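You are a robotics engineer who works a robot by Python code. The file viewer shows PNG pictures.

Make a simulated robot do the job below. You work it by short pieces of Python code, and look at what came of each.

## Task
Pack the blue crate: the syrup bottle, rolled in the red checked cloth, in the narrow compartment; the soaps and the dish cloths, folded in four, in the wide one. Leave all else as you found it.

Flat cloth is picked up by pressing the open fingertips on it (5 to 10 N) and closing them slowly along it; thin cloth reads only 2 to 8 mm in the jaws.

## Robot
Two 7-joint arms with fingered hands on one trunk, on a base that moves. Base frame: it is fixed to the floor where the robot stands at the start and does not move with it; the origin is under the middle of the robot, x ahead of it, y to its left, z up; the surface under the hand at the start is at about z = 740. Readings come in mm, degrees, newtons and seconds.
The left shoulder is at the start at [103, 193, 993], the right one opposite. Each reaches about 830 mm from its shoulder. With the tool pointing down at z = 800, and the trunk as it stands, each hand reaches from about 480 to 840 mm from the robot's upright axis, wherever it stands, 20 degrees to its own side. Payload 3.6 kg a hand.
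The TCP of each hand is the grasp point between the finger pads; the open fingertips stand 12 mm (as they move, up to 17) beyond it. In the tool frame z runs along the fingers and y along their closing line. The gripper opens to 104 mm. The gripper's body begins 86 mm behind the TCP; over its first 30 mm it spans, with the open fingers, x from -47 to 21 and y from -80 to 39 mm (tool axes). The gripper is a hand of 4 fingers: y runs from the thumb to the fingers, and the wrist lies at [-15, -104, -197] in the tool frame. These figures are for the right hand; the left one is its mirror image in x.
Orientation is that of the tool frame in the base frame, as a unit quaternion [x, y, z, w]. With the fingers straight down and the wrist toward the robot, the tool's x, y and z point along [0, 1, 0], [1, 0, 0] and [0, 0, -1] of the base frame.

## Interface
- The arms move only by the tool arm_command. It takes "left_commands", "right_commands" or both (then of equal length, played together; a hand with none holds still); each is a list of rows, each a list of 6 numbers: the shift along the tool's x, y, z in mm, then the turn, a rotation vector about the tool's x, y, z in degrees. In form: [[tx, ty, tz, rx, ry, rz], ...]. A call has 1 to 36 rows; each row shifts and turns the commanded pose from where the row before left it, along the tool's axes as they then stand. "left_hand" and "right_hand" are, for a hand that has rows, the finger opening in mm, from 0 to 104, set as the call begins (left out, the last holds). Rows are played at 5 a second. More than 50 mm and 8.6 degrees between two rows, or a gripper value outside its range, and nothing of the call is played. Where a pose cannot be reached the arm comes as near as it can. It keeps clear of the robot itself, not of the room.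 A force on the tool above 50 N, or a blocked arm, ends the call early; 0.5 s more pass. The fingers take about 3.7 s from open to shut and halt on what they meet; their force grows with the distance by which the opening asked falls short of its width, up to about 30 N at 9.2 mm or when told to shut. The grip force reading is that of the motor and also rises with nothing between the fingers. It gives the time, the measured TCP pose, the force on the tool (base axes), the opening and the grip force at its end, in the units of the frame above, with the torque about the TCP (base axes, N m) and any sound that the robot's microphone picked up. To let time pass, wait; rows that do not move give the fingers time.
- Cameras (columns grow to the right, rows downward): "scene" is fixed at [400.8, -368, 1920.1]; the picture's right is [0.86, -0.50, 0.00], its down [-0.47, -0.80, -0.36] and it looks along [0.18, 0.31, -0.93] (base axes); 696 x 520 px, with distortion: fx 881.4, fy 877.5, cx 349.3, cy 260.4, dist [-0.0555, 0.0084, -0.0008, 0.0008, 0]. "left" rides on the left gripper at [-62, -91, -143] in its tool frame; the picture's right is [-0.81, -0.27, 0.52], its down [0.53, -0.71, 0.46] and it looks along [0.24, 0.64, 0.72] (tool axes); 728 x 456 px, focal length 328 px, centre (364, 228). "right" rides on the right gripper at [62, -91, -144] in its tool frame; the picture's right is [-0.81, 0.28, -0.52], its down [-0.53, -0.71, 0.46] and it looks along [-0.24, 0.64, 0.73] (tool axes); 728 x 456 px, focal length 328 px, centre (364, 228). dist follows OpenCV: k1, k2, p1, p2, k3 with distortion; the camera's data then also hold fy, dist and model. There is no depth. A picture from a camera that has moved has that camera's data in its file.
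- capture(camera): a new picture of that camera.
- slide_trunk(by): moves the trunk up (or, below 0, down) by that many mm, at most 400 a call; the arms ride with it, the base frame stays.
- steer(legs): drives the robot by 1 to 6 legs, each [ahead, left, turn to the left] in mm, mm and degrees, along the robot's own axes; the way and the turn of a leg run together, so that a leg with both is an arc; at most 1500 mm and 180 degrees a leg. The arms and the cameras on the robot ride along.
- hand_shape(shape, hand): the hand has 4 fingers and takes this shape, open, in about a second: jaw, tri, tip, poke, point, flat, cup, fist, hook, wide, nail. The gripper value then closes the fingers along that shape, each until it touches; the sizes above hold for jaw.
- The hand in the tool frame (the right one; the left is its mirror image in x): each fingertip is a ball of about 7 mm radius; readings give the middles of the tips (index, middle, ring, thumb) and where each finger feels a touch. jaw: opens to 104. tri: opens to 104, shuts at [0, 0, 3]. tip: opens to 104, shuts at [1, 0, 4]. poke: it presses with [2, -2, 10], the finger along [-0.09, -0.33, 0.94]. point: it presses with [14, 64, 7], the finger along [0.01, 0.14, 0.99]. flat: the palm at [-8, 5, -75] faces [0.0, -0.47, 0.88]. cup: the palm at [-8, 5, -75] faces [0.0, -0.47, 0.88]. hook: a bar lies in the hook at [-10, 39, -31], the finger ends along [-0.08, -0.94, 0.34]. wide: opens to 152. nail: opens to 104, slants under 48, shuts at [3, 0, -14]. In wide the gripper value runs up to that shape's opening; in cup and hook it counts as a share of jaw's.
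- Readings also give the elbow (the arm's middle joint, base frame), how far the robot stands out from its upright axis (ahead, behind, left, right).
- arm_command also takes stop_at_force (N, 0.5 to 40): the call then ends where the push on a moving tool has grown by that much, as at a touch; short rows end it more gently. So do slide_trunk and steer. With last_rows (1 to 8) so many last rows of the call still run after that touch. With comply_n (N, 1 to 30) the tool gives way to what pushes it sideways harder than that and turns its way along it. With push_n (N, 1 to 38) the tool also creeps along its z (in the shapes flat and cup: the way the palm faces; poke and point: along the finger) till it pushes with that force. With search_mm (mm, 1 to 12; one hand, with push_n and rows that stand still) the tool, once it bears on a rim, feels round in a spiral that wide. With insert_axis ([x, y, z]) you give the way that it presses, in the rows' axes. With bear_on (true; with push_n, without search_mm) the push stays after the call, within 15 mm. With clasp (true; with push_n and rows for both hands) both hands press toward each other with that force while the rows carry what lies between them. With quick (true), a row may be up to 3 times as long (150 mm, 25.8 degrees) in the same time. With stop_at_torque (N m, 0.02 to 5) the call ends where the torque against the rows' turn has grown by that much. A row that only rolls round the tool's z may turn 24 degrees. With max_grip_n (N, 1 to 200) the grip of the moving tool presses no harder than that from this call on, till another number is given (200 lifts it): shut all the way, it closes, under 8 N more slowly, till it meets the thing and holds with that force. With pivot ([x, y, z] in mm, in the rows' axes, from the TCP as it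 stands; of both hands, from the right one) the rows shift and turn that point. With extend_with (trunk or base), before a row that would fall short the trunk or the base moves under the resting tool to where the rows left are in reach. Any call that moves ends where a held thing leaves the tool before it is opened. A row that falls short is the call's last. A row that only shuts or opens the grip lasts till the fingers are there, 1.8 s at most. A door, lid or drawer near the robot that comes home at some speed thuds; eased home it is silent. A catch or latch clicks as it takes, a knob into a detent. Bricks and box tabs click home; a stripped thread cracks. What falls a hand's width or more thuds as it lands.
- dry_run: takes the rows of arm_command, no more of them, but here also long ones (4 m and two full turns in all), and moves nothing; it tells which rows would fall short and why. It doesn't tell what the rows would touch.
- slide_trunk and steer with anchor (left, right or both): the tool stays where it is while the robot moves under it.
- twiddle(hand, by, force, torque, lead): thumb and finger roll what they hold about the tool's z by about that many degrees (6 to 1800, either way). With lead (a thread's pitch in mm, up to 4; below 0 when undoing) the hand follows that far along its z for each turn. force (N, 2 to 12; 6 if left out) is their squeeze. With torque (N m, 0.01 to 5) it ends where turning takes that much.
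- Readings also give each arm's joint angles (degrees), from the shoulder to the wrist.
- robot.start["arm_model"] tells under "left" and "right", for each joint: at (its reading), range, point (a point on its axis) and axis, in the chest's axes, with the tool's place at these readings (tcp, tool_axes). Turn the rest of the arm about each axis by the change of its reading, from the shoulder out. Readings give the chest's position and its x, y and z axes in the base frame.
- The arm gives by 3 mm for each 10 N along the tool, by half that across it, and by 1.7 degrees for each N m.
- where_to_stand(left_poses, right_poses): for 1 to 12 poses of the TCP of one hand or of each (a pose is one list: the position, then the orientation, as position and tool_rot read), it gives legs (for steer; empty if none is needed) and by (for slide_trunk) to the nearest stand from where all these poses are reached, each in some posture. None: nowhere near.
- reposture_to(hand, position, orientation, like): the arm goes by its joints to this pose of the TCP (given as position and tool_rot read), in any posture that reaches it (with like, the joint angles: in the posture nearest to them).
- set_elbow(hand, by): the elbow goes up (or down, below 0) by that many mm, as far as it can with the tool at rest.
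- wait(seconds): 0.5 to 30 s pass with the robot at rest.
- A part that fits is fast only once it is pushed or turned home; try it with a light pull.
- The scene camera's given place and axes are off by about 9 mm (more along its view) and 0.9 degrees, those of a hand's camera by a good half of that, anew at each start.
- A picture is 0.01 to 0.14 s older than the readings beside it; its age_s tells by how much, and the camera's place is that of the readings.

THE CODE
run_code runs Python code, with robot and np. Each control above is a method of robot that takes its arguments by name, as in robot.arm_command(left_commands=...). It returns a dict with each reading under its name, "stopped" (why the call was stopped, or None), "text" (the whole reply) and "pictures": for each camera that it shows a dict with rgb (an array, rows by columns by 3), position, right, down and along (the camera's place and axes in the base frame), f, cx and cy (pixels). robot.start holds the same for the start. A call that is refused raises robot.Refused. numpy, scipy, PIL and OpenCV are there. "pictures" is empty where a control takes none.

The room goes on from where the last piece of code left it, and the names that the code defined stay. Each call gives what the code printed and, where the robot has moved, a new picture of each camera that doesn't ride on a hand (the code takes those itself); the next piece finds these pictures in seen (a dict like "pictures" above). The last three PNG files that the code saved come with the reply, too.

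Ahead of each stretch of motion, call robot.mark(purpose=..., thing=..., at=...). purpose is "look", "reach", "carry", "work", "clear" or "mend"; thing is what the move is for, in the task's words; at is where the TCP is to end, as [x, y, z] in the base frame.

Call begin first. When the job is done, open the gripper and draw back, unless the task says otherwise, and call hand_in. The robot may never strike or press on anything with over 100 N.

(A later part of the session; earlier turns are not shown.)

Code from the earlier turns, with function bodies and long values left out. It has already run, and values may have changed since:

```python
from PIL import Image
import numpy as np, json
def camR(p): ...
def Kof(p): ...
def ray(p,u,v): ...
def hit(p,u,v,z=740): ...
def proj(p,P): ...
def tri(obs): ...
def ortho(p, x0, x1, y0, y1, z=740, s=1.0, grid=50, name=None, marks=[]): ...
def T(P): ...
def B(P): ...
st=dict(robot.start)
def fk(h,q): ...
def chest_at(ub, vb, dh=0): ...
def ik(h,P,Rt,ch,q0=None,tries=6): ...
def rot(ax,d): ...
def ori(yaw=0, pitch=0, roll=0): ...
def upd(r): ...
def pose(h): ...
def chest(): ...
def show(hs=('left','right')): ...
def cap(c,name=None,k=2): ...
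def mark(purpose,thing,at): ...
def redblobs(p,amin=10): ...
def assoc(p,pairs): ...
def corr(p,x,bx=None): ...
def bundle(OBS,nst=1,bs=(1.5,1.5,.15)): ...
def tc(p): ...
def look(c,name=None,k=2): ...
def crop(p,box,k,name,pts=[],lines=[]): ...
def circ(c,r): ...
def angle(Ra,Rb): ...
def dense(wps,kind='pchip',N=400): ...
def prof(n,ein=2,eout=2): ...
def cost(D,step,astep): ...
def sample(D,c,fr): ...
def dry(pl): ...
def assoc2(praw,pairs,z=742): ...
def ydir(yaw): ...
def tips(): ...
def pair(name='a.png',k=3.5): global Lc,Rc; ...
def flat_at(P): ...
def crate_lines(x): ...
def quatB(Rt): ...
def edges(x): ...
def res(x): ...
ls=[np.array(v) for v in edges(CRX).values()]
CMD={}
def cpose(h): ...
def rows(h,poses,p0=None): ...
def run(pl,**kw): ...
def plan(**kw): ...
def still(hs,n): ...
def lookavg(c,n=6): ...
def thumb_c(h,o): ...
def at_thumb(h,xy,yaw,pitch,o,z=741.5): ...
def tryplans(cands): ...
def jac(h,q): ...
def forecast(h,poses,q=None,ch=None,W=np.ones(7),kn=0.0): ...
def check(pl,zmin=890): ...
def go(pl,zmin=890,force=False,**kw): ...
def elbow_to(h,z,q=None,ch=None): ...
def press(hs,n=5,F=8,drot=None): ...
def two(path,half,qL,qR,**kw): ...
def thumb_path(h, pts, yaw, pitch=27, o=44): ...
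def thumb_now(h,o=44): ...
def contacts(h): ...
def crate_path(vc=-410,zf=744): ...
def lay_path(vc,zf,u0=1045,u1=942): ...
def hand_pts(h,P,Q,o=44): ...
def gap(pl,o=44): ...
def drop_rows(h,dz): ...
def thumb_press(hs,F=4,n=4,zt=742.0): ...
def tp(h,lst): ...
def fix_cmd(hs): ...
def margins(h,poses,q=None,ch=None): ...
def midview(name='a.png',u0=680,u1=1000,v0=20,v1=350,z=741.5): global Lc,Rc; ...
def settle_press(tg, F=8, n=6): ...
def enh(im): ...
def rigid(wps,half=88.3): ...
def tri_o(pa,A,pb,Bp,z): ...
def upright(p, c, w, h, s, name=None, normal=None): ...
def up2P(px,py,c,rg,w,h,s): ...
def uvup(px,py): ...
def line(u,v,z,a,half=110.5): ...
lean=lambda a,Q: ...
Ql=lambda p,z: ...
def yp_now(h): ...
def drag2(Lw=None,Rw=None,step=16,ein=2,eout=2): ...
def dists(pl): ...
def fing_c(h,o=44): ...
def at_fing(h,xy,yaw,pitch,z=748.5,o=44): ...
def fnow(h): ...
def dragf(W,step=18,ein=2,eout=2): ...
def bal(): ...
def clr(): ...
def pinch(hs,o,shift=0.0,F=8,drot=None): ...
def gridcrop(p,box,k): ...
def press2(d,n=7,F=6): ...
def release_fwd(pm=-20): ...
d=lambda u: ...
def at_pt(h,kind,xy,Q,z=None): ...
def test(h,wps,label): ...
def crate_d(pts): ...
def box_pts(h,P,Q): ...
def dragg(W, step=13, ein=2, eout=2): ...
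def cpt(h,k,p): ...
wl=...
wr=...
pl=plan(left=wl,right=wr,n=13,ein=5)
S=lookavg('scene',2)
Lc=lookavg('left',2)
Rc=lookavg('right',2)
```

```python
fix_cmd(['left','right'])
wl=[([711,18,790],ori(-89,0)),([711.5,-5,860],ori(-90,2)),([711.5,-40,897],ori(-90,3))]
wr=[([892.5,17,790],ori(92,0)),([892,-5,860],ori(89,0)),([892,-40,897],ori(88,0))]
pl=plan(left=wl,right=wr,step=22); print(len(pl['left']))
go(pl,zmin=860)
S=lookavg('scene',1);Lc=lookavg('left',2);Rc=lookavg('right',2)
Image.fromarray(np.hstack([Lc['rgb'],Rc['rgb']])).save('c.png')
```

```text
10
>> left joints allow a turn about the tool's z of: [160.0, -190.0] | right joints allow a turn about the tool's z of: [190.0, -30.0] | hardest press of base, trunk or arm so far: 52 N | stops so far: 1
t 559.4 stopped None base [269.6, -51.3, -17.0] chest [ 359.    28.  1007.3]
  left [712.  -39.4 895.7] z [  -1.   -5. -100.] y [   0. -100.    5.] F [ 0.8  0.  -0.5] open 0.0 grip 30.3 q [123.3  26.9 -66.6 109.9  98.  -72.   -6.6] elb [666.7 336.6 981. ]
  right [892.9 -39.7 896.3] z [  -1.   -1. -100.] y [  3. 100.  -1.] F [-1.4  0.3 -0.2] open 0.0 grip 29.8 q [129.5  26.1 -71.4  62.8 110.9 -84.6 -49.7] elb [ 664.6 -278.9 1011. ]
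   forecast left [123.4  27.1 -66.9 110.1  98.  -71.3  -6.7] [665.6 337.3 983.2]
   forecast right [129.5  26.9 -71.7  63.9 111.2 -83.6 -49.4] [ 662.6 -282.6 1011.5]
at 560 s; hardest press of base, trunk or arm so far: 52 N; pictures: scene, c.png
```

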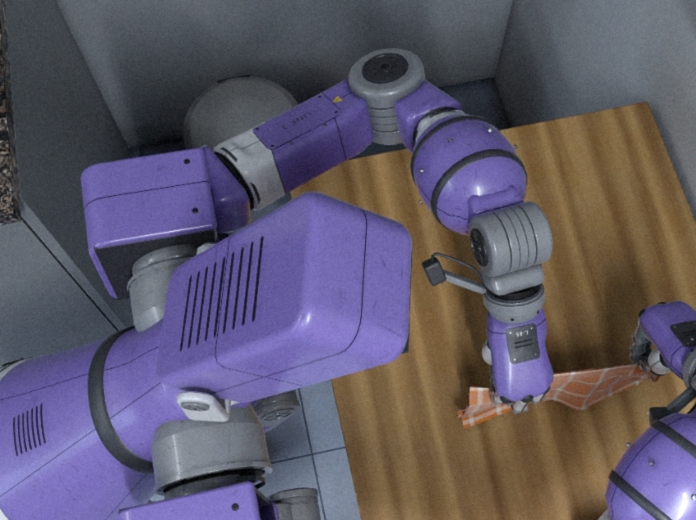

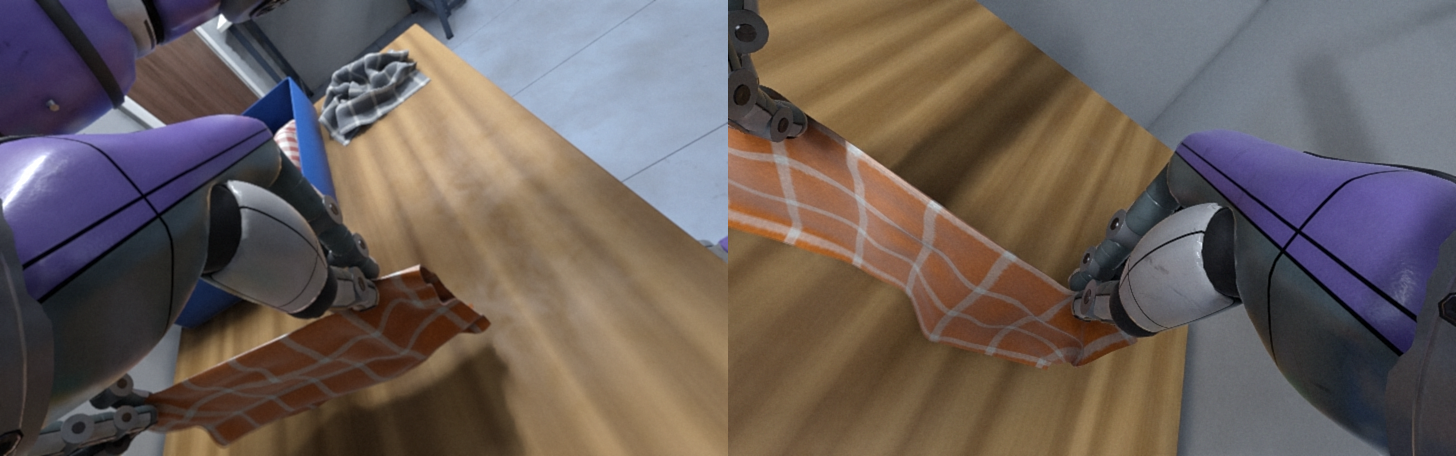

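```python
prof_=[(-28,878,.15),(2,857,.35),(52,833,.6),(100,794,.85),(133,768,1),(155,758.5,1)]
wl=[([712.5,v,z],ori(-90,3+15*k)) for v,z,k in prof_]
wr=[([891.5,v,z],ori(88-3*k,-8*k)) for v,z,k in prof_]
pl=plan(left=wl,right=wr,step=22); print(len(pl['left']),gap(pl)[-1],check(pl,860))
mark('work','orange dish cloth',pl['right'][-1][0])
go(pl,zmin=860)
S=lookavg('scene',2);Lc=lookavg('left',2);Rc=lookavg('right',2)
Image.fromarray(np.hstack([Lc['rgb'],Rc['rgb']])).save('c.png')
ortho(S,630,1000,-50,230,z=744,s=2.5,name='b.png');
```

```text
14 118 {'left': (array([ 87.4,  66.1, -56.4, 114.8, 118.8, -57. , -59.1]), array([500.7, 495.1, 910.1]), array([727.6, 315.3, 913.8])), 'right': (array([122.2,  -4.8, -82.1,  42.7,  98.6, -68.9, -41.7]), array([ 681.2, -111.6,  966.9]), array([899.9,  78. , 968.4]))}
>> left joints allow a turn about the tool's z of: [150.0, -80.0] | right joints allow a turn about the tool's z of: [110.0, -10.0] | hardest press of base, trunk or arm so far: 52 N | stops so far: 1
t 563.5 stopped None base [269.6, -51.3, -17.0] chest [ 359.    28.2 1007.1]
  left [712.7 155.4 757.2] z [ -0. -31. -95.] y [  0. -95.  31.] F [-0.  -0.2 -0.4] open 0.0 grip 29.6 q [ 87.9  66.1 -57.1 114.5 119.1 -56.8 -59.2] elb [501.1 495.2 911. ]
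  right [890.8 154.3 756.7] z [ -1. -15. -99.] y [  8.  99. -15.] F [-0.8  0.2  0.2] open 0.0 grip 30.6 q [121.7  -4.9 -80.8  42.7  97.  -69.7 -41.8] elb [ 681.1 -110.7  964. ]
   forecast left [ 87.4  66.1 -56.4 114.8 118.8 -57.  -59.1] [500.7 495.1 910.1]
   forecast right [122.2  -4.8 -82.1  42.7  98.6 -68.9 -41.7] [ 681.2 -111.6  966.9]
at 564 s; hardest press of base, trunk or arm so far: 52 N; pictures: scene, c.png, b.png
```

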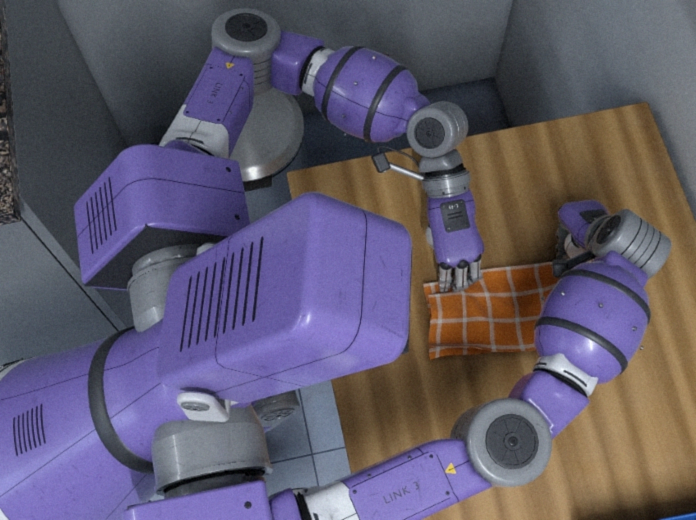

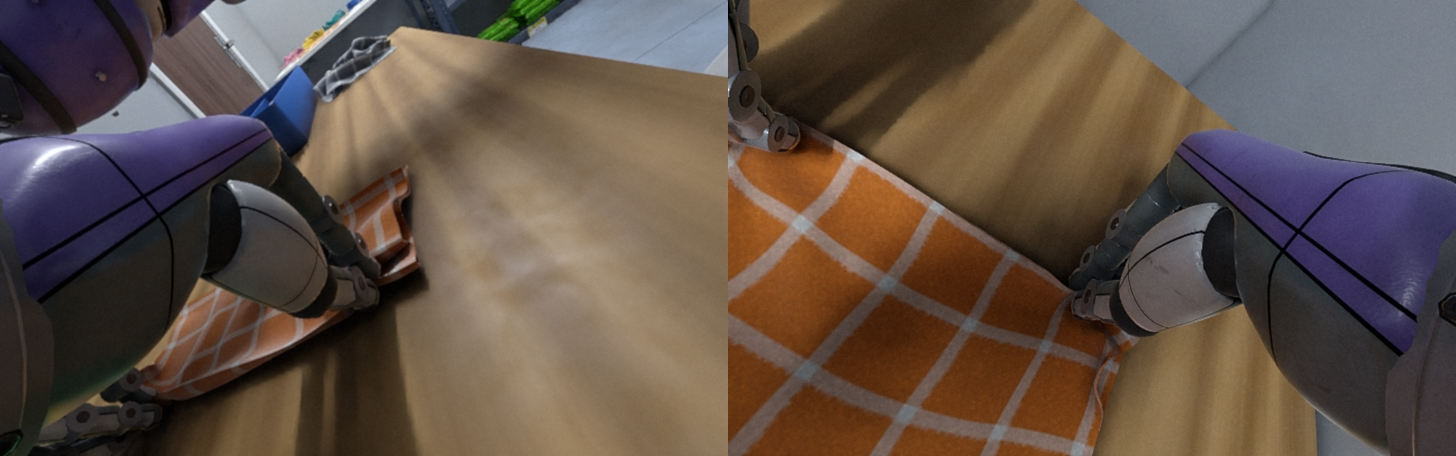

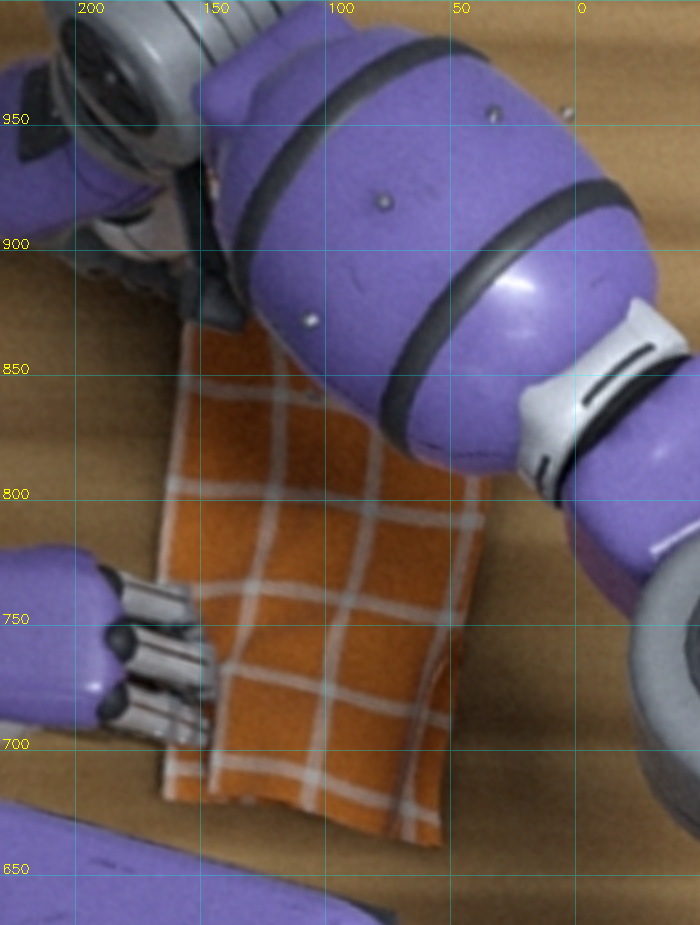

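```python
CMD.clear()
PL,QL=pose('left');PR,QR=pose('right')
wl=[(PL+[0,9,7],ori(-90,18)),(PL+[0,22,20],ori(-90,16)),(PL+[5,40,60],ori(-88,12))]
wr=[(PR+[0,9,7],ori(85,-8)),(PR+[0,20,20],ori(84,-5)),(PR+[-5,22,60],ori(76,0))]
pl=plan(left=wl,right=wr,n=9,ein=4)
mark('clear','orange dish cloth',pl['right'][-1][0])
go(pl,zmin=860,lh=32,rh=32)
S=lookavg('scene',2);Lc=lookavg('left',2);Rc=lookavg('right',2)
Image.fromarray(np.hstack([Lc['rgb'],Rc['rgb']])).save('c.png')
Image.fromarray(np.hstack([ortho(S,640,970,0,210,z=745,s=2.5),ortho(Rc,640,970,0,210,z=745,s=2.5),ortho(Lc,640,970,0,210,z=745,s=2.5)])).save('b.png')
```

```text
>> left joints allow a turn about the tool's z of: [150.0, -80.0] | right joints allow a turn about the tool's z of: [110.0, -20.0] | hardest press of base, trunk or arm so far: 52 N | stops so far: 1
t 566.0 stopped None base [269.6, -51.3, -17.0] chest [ 359.1   28.2 1006.8]
  left [717.7 196.  817.3] z [  1. -21. -98.] y [  3. -98.  21.] F [-0.4  0.5 -0.7] open 31.7 grip 0.1 q [ 95.7  70.3 -52.7 115.4 119.8 -66.6 -51.3] elb [494.8 505.8 941. ]
  right [885.7 176.5 817. ] z [  -0.    0. -100.] y [24. 97.  0.] F [-0.8  0.7 -0.3] open 31.7 grip 0.1 q [126.5   1.8 -82.2  57.4  98.7 -61.2 -23.9] elb [ 686.9 -146.6  989. ]
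   forecast left [ 96.6  70.2 -53.8 115.2 119.9 -66.5 -51.2] [495.5 505.6 942.3]
   forecast right [124.7   1.4 -78.8  57.3  95.3 -63.1 -23.9] [ 686.1 -145.5  981.5]
at 566 s; hardest press of base, trunk or arm so far: 52 N; pictures: scene, c.png, b.png
```

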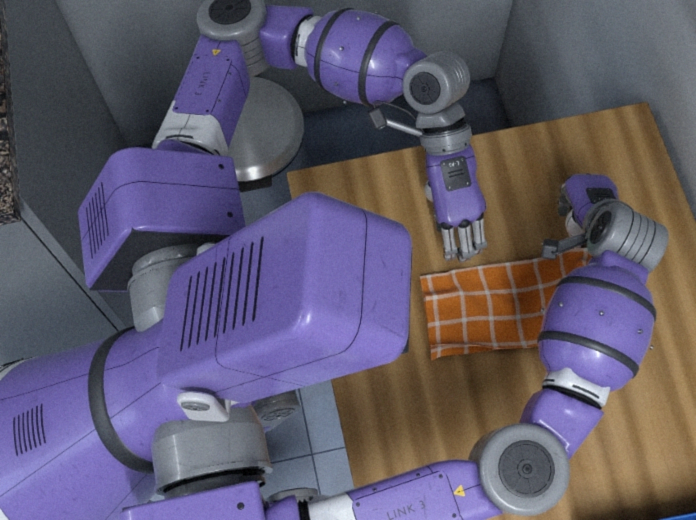

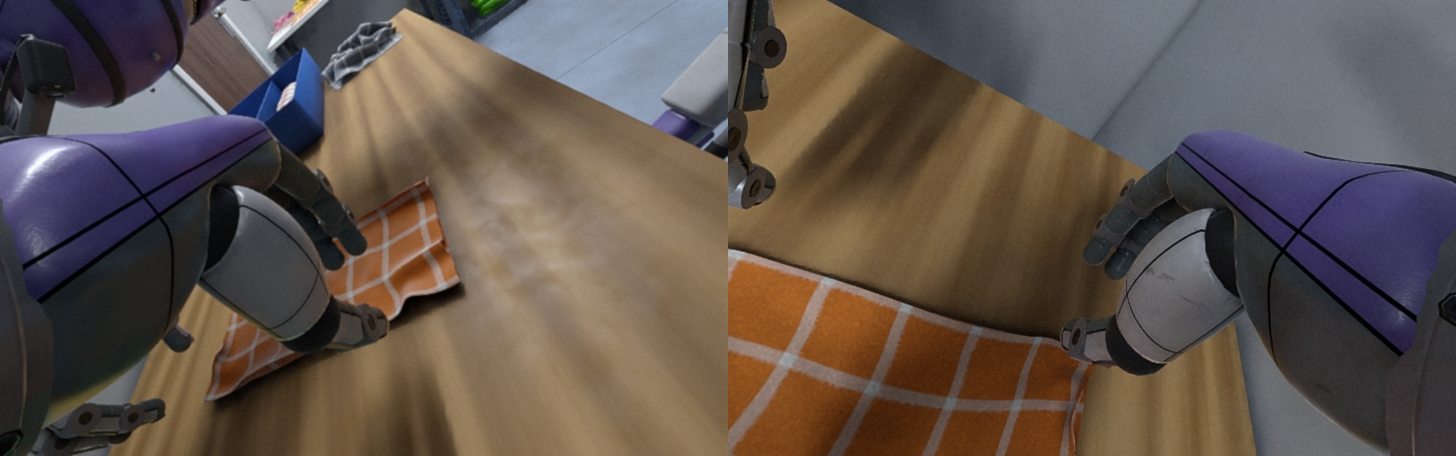

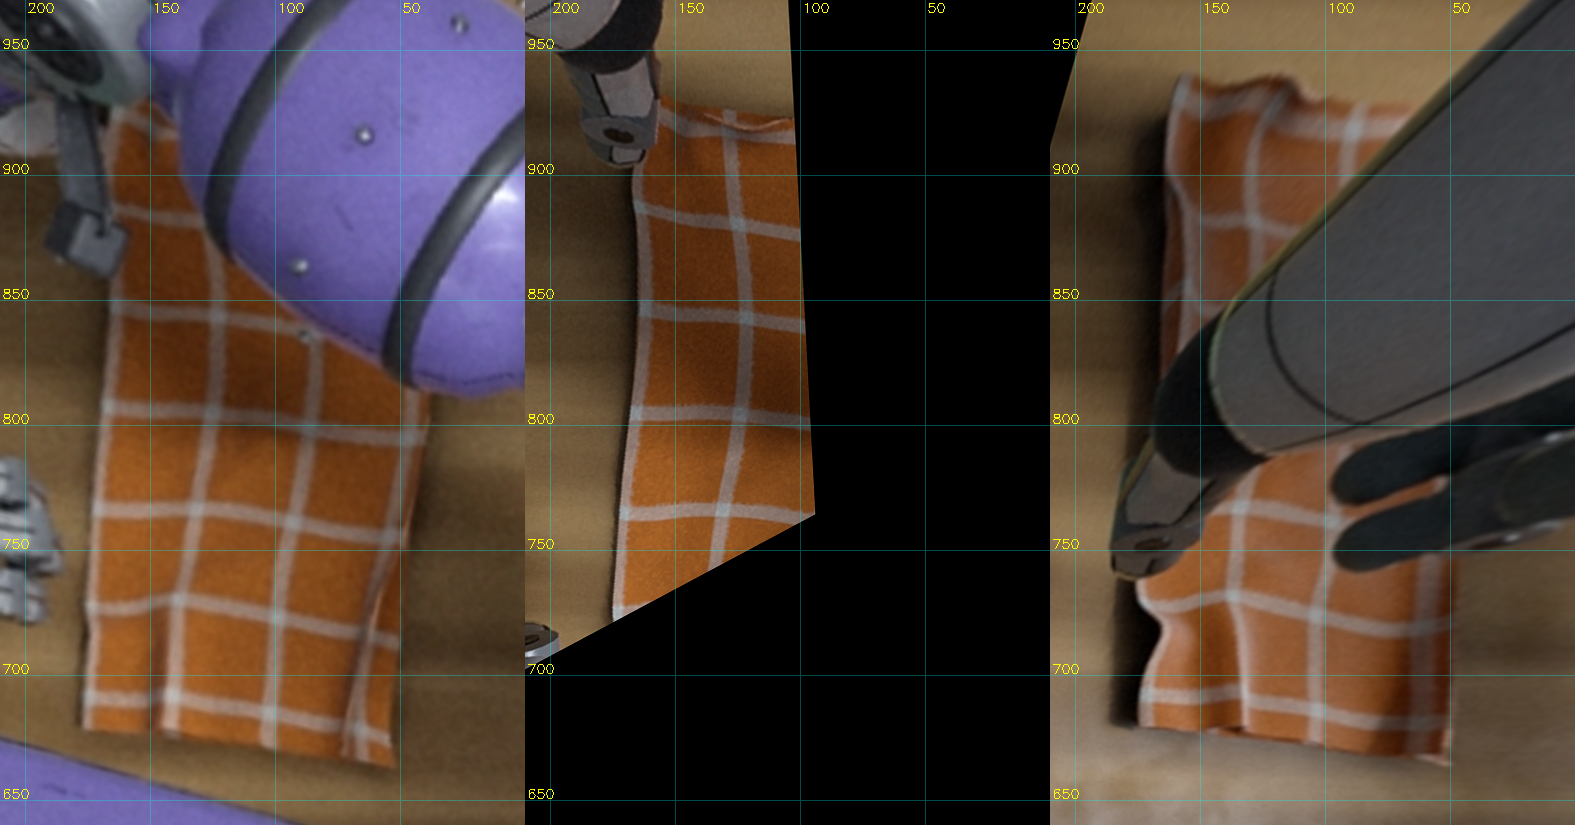

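```python
wl=[([780,245,880],ori(-82,14)),([850,270,925],ori(-76,17))]
wr=[([880,60,880],ori(55,2)),([905,-200,900],ori(18,-6)),([915,-370,865],ori(-2,-15)),([917,-397,835],ori(-3,-18))]
pl=plan(left=wl,right=wr,step=42); print(len(pl['left']),check(pl,860))
mark('mend','yellow dish cloth',pl['right'][-1][0])
go(pl,zmin=860,lh=44,rh=24)
Lc=lookavg('left',4);Rc=lookavg('right',3);S=lookavg('scene',2)
crop(Rc,(150,130,510,400),4,'a.png',pts=[[915.4,-396.8,791]],lines=ls); crop(Lc,(250,0,490,180),4,'b.png',lines=ls); ortho(S,640,970,0,210,z=745,s=2.5,name='c.png');
```

```text
17 {'left': (array([113.7,  56.8, -49.4,  78. , 120.3, -84.1, -52.2]), array([565.4, 468.6, 965.2]), array([ 826.5,  426.5, 1083. ])), 'right': (array([135.6,  50.6, -91.2,  52.5,  89.5, -77.5,   4.6]), array([ 591.1, -388.4, 1022.2]), array([ 877.9, -410. , 1054.9]))}
>> left joints allow a turn about the tool's z of: [50.0, -230.0] | right joints allow a turn about the tool's z of: [80.0, -20.0] | hardest press of base, trunk or arm so far: 52 N | stops so far: 1
t 569.9 stopped None base [269.5, -51.3, -17.0] chest [ 359.    28.2 1006.8]
  left [849.6 269.8 925.3] z [  7. -28. -96.] y [ 23. -93.  29.] F [-0.5  0.3 -0.8] open 44.3 grip 0.0 q [113.6  56.7 -49.   78.2 120.  -84.3 -52.4] elb [565.9 467.9 965. ]
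  right [ 917.4 -397.   833.6] z [-31.   2. -95.] y [ 95.  -5. -31.] F [-1.1 -0.1  0.2] open 23.6 grip 0.1 q [135.5  50.3 -91.4  51.8  89.8 -77.5   4.2] elb [ 592.  -386.8 1022. ]
   forecast left [113.7  56.8 -49.4  78.  120.3 -84.1 -52.2] [565.4 468.6 965.2]
   forecast right [135.6  50.6 -91.2  52.5  89.5 -77.5   4.6] [ 591.1 -388.4 1022.2]
at 570 s; hardest press of base, trunk or arm so far: 52 N; pictures: scene, a.png, b.png, c.png
```

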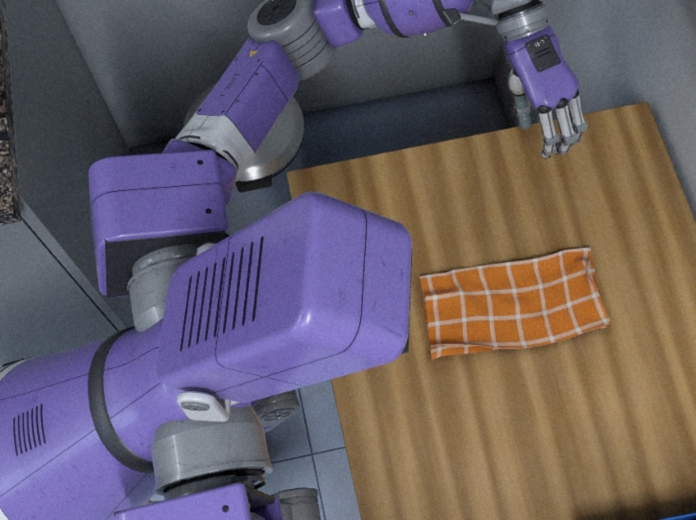

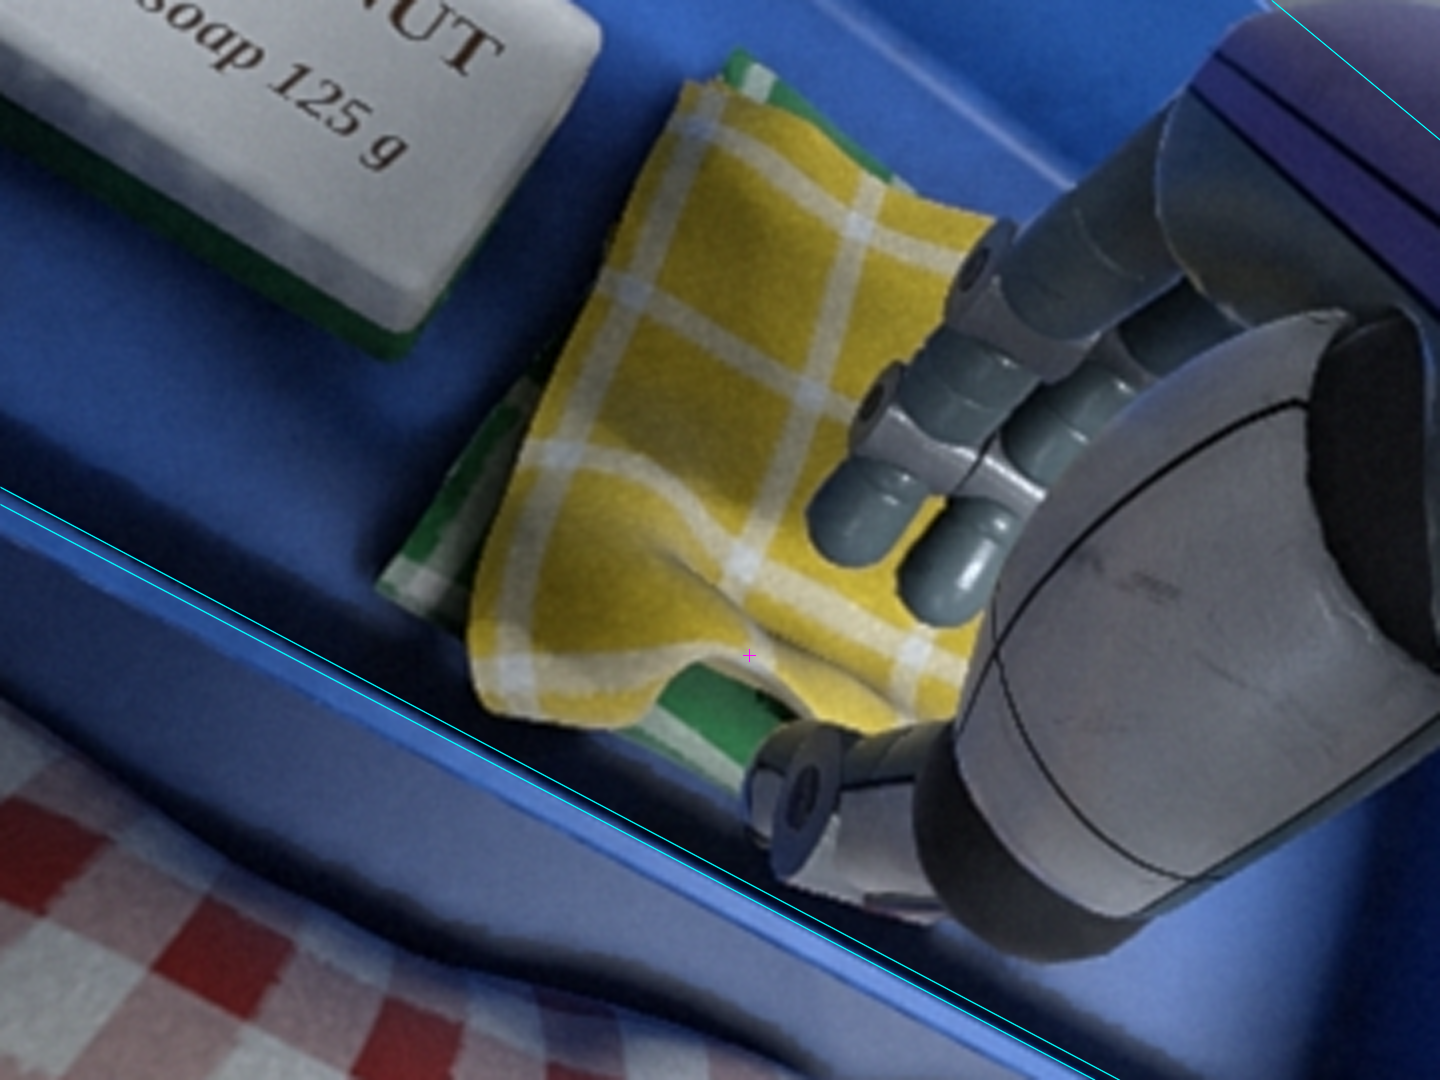

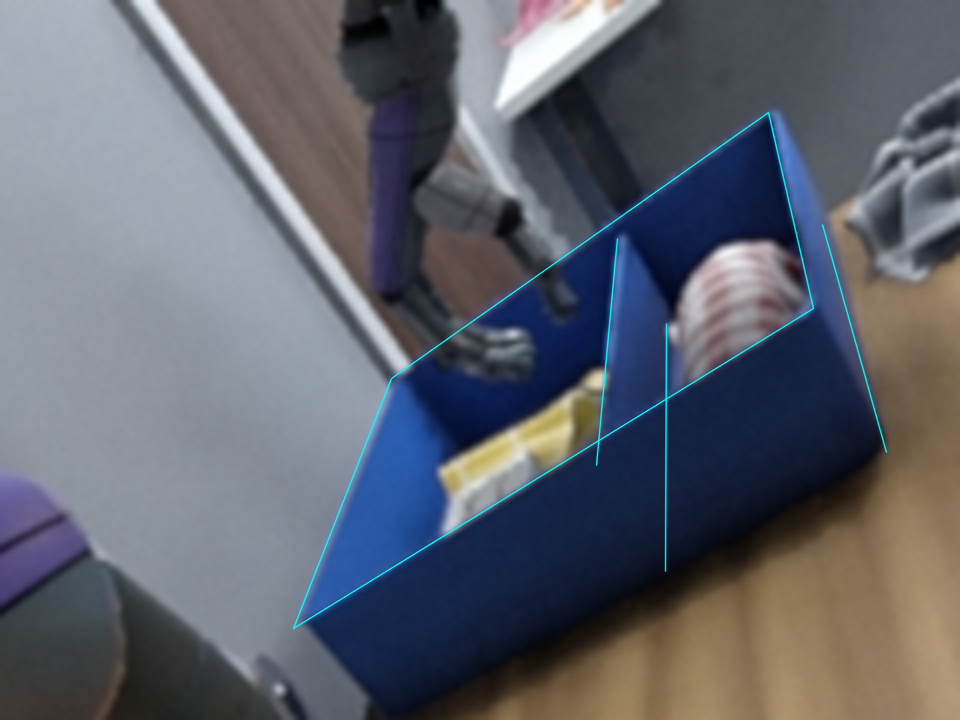

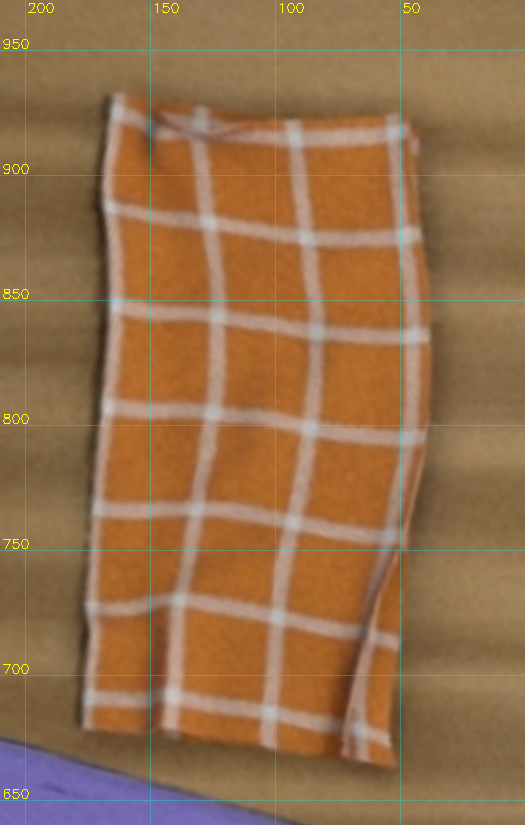

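```python
pl=plan(right=[([917,-404,808],ori(-4,-22)),([916,-405,783],ori(-4,-22))],step=14); print(len(pl['right']))
go(pl,zmin=860,stop_at_force=5)
Rc=lookavg('right',2); crop(Rc,(200,180,480,400),4,'a.png')
if not st['stopped']:
    r=upd(robot.arm_command(right_commands=[[0]*6]*6,right_hand=0)); show(['right']); tips()
    Rc=lookavg('right',2); crop(Rc,(200,180,480,400),4,'b.png')
```

```text
6
>> right joints allow a turn about the tool's z of: [70.0, -20.0] | hardest press of base, trunk or arm so far: 52 N | stops so far: 1
t 572.4 stopped None base [269.6, -51.3, -17.0] chest [ 359.1   28.1 1006.8]
  right [ 915.8 -404.4  781.3] z [-37.   3. -93.] y [ 92.  -7. -38.] F [-1.   0.1  0.3] open 23.6 grip 0.0 q [129.4  47.1 -90.6  44.6  90.2 -75.9   1.3] elb [ 606.2 -375.2  999. ]
   forecast right [130.2  47.1 -92.1  44.5  91.1 -75.5   1.1] [ 606.  -374.6 1001.6]
t 575.0 stopped None base [269.6, -51.3, -17.0] chest [ 359.1   28.1 1006.8]
  right [ 915.9 -404.6  781.6] z [-37.   3. -93.] y [ 92.  -7. -38.] F [-1.   0.2  0.3] open 0.0 grip 30.1 q [129.5  47.1 -90.6  44.5  90.2 -75.9   1.3] elb [ 606.2 -375.2  999. ]
[[-6.2, 29.0, 4.3], [11.4, 29.3, 4.2], [27.2, 29.2, 1.4], [0.0, -30.0, 3.5]] [[7.5, 4.0, 4.9], [-9.5, 5.5, 5.1], [-27.4, -1.0, 0.7], [1.2, -9.7, 4.4]]
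at 575 s; hardest press of base, trunk or arm so far: 52 N; pictures: scene, a.png, b.png
```

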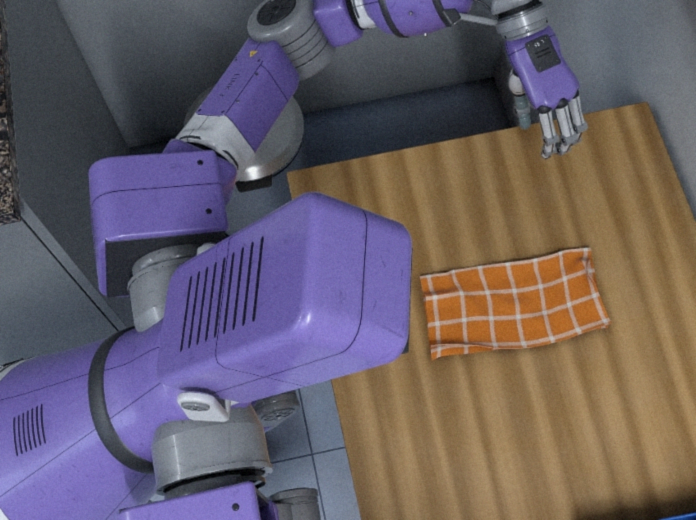

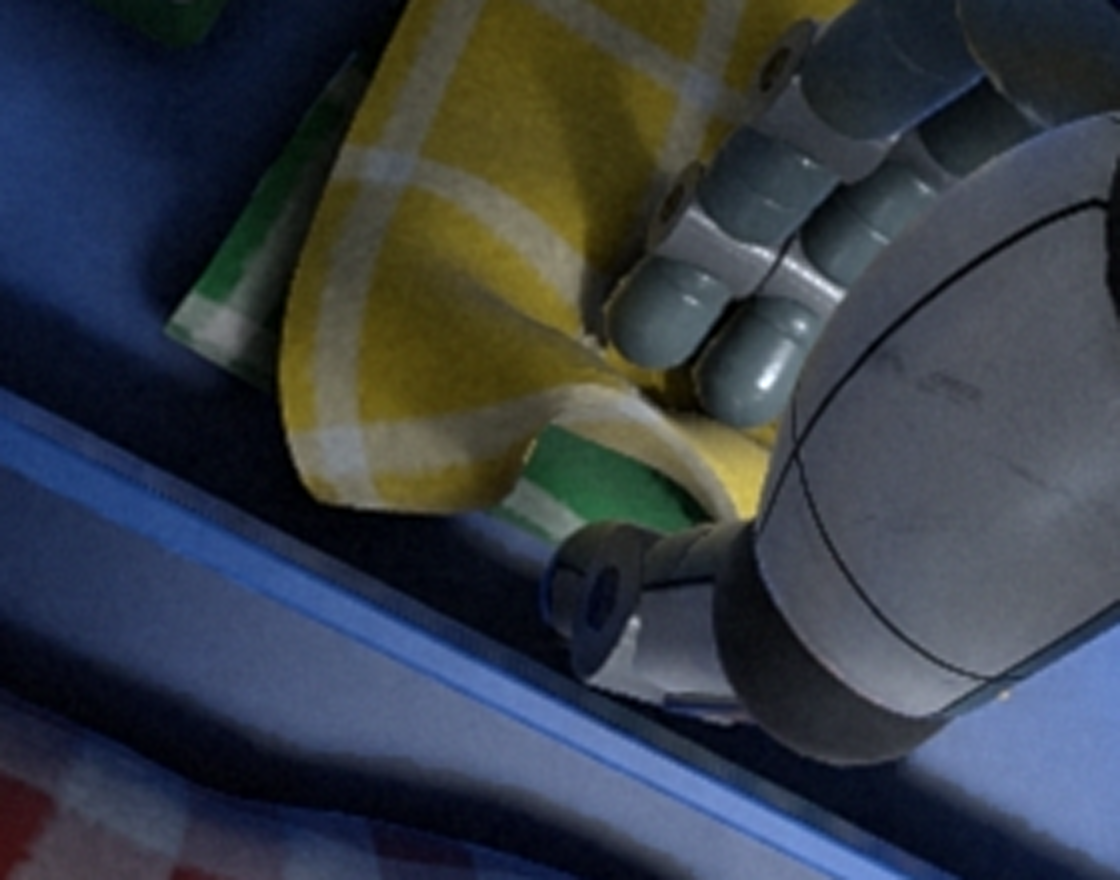

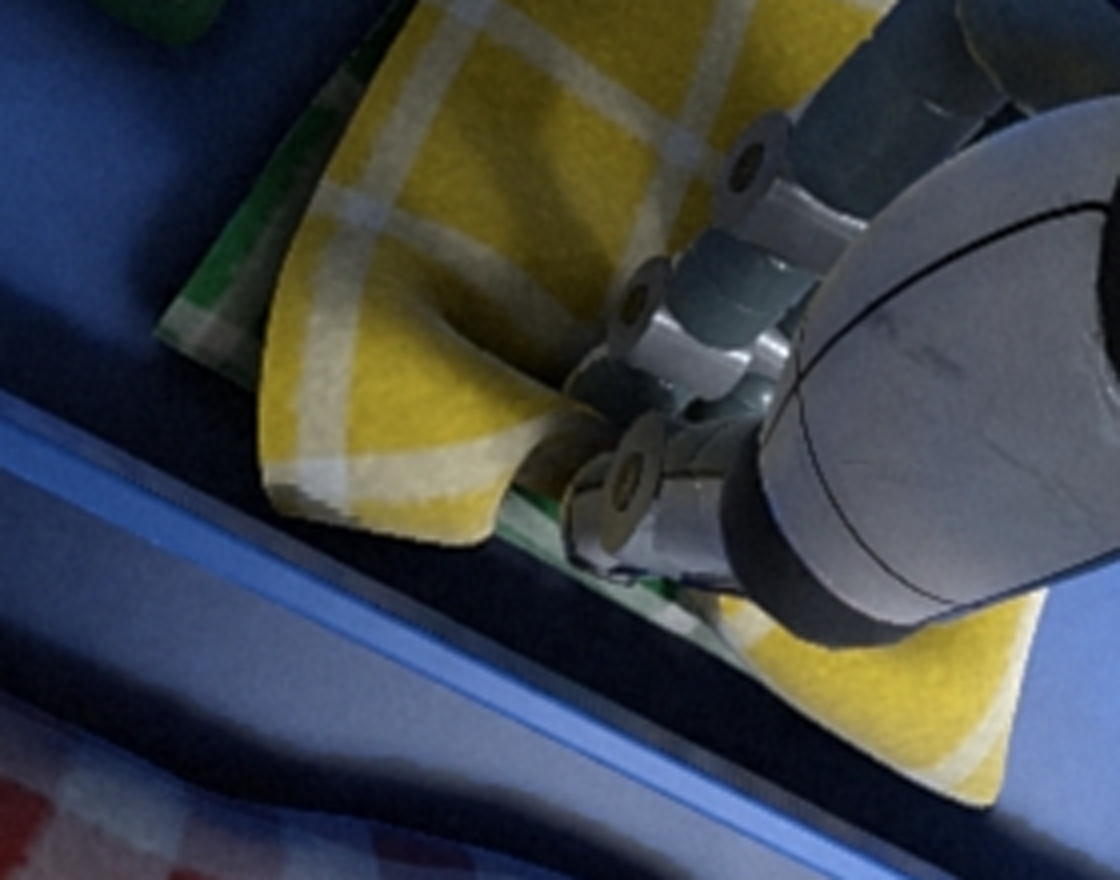

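```python
import inspect
show()
```

```text
t 575.0 stopped None base [269.6, -51.3, -17.0] chest [ 359.1   28.1 1006.8]
  left [849.6 269.8 925.1] z [  7. -28. -96.] y [ 23. -93.  29.] F [-0.5  0.4 -0.7] open 44.3 grip 0.2 q [113.5  56.7 -49.   78.2 120.  -84.3 -52.4] elb [565.6 468.9 965.1]
  right [ 915.9 -404.6  781.6] z [-37.   3. -93.] y [ 92.  -7. -38.] F [-1.   0.2  0.3] open 0.0 grip 30.1 q [129.5  47.1 -90.6  44.5  90.2 -75.9   1.3] elb [ 606.2 -375.2  999. ]
at 575 s; hardest press of base, trunk or arm so far: 52 N; pictures: none, as the robot has not moved
```

```python
CMD.clear()
mark('mend','yellow dish cloth',[925,-405,830])
pl=plan(right=[([925,-405,830],ori(-4,-17))],n=5)
go(pl,zmin=860); tips()
pL=lookavg('left',4); crop(pL,(250,0,490,180),4,'a.png')
pR=look('right','b.png')
```

```text
>> right joints allow a turn about the tool's z of: [80.0, -20.0] | hardest press of base, trunk or arm so far: 52 N | stops so far: 1
t 576.5 stopped None base [269.5, -51.3, -17.0] chest [ 358.9   28.1 1007.8]
  right [ 925.5 -405.6  829.8] z [-29.   2. -96.] y [ 95.  -6. -29.] F [-1.1  0.1 -0.1] open 0.0 grip 29.9 q [135.1  49.2 -92.1  48.5  90.2 -75.4   2.8] elb [ 597.1 -383.2 1022. ]
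   forecast right [134.2  49.5 -89.8  49.1  88.6 -76.2   3.3] [ 595.8 -384.3 1018.2]
[[-6.2, 29.0, 4.3], [11.4, 29.3, 4.2], [27.2, 29.2, 1.4], [0.0, -30.0, 3.5]] [[7.5, 4.0, 4.9], [-9.5, 5.5, 5.1], [-27.4, -1.0, 0.7], [0.8, -8.2, 4.0]]
at 577 s; hardest press of base, trunk or arm so far: 52 N; pictures: scene, a.png, b.png
```

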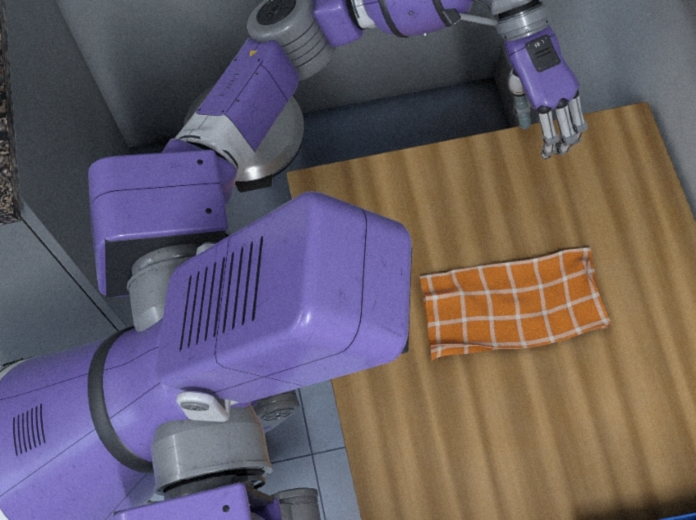

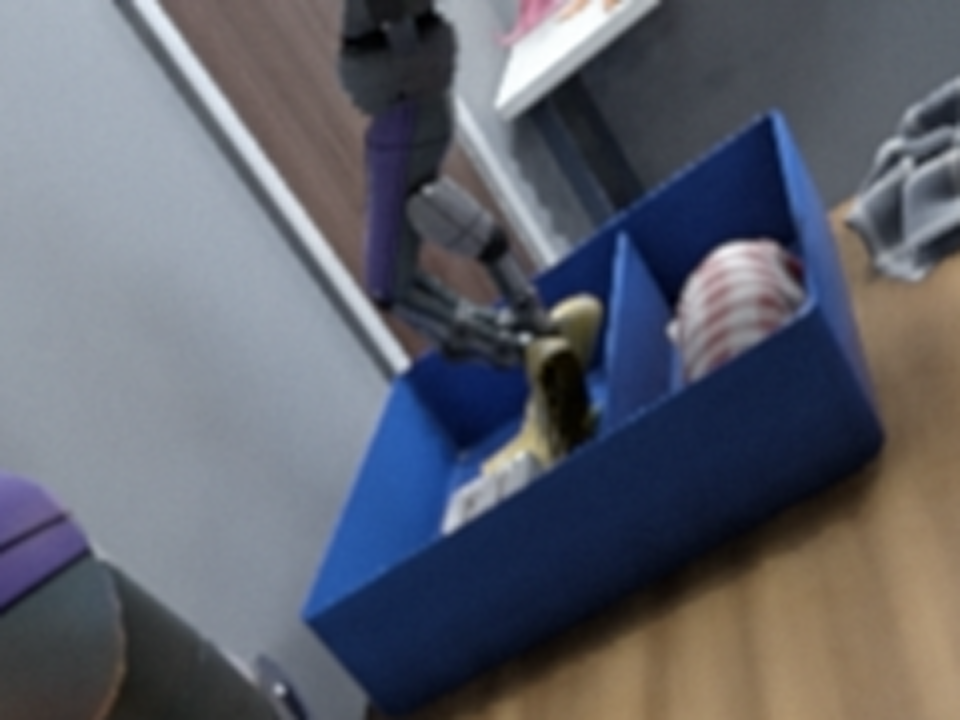

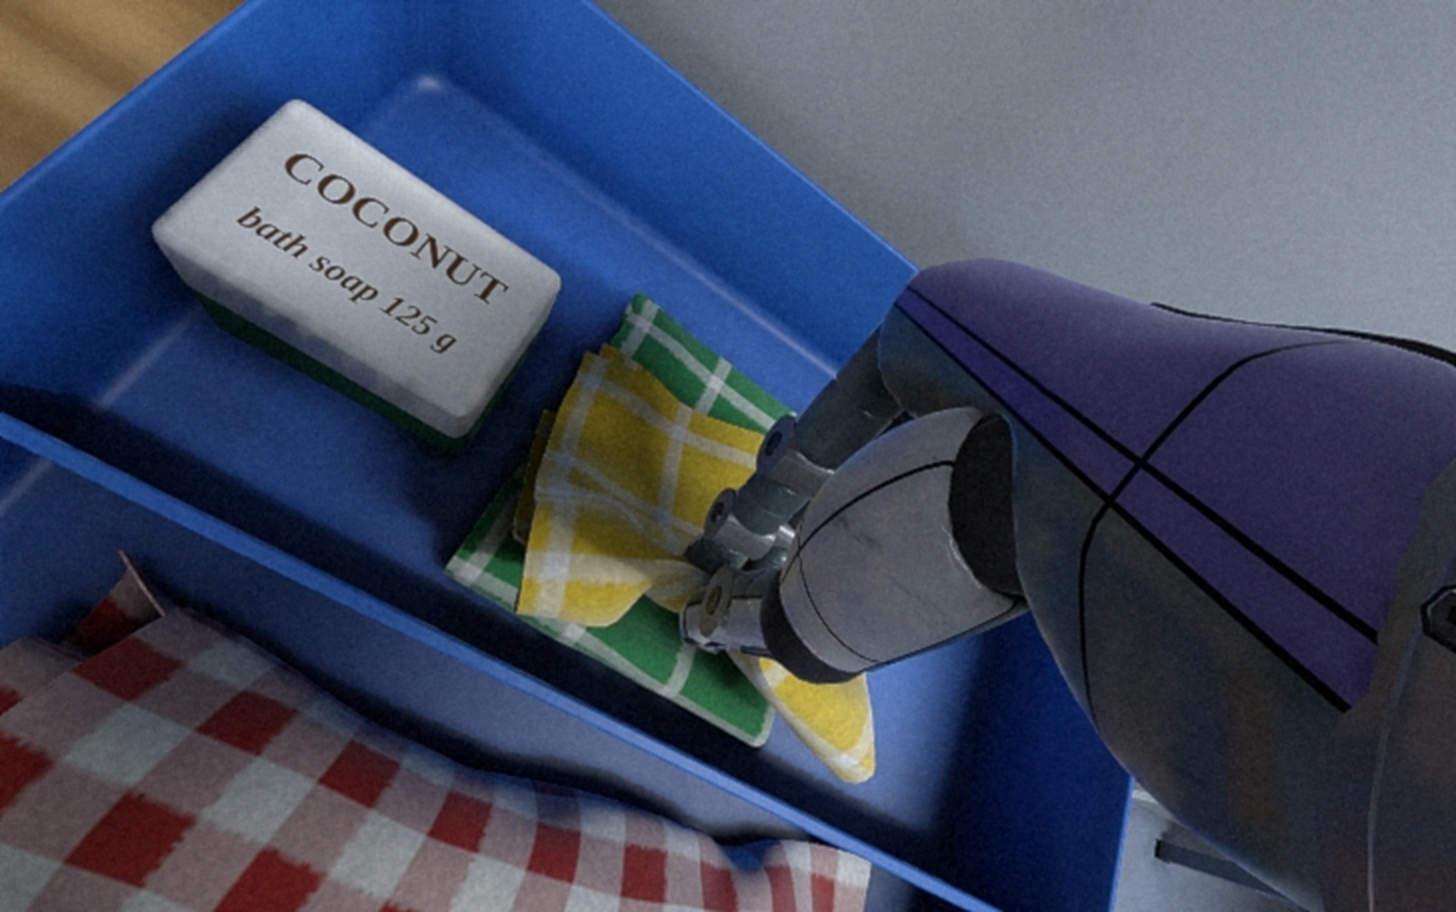

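```python
mark('mend','yellow dish cloth',[905,-405,945])
pl=plan(right=[([940,-406,880],ori(-4,-8)),([930,-406,925],ori(-4,-2)),([905,-405,948],ori(-4,0))],n=12)
print(check(pl,860))
go(pl,zmin=860); tips()
pL=lookavg('left',4); crop(pL,(250,0,490,180),4,'a.png')
pR=look('right','b.png')
```

```text
{'right': (array([146.6,  63.7, -88.7,  73.6,  84.1, -73.4,  14. ]), array([ 527.8, -432.1, 1048.2]), array([ 799.7, -412.7, 1145.3]))}
>> right joints allow a turn about the tool's z of: [110.0, -50.0] | hardest press of base, trunk or arm so far: 52 N | stops so far: 1
t 579.4 stopped None base [269.6, -51.3, -17.0] chest [ 359.4   28.2 1005.8]
  right [ 905.5 -405.2  947.9] z [  -0.   -0. -100.] y [100.  -7.  -0.] F [-0.6  0.2 -0.3] open 0.0 grip 30.2 q [147.4  63.4 -89.4  73.2  84.4 -73.6  13.7] elb [ 529.2 -431.1 1048. ]
   forecast right [146.6  63.7 -88.7  73.6  84.1 -73.4  14. ] [ 527.8 -432.1 1048.2]
[[-6.2, 29.0, 4.3], [11.4, 29.3, 4.2], [27.2, 29.2, 1.4], [0.0, -30.0, 3.5]] [[6.7, 4.7, 5.0], [-9.5, 5.5, 5.1], [-27.4, -1.0, 0.7], [0.8, -8.2, 4.0]]
at 580 s; hardest press of base, trunk or arm so far: 52 N; pictures: scene, a.png, b.png
```

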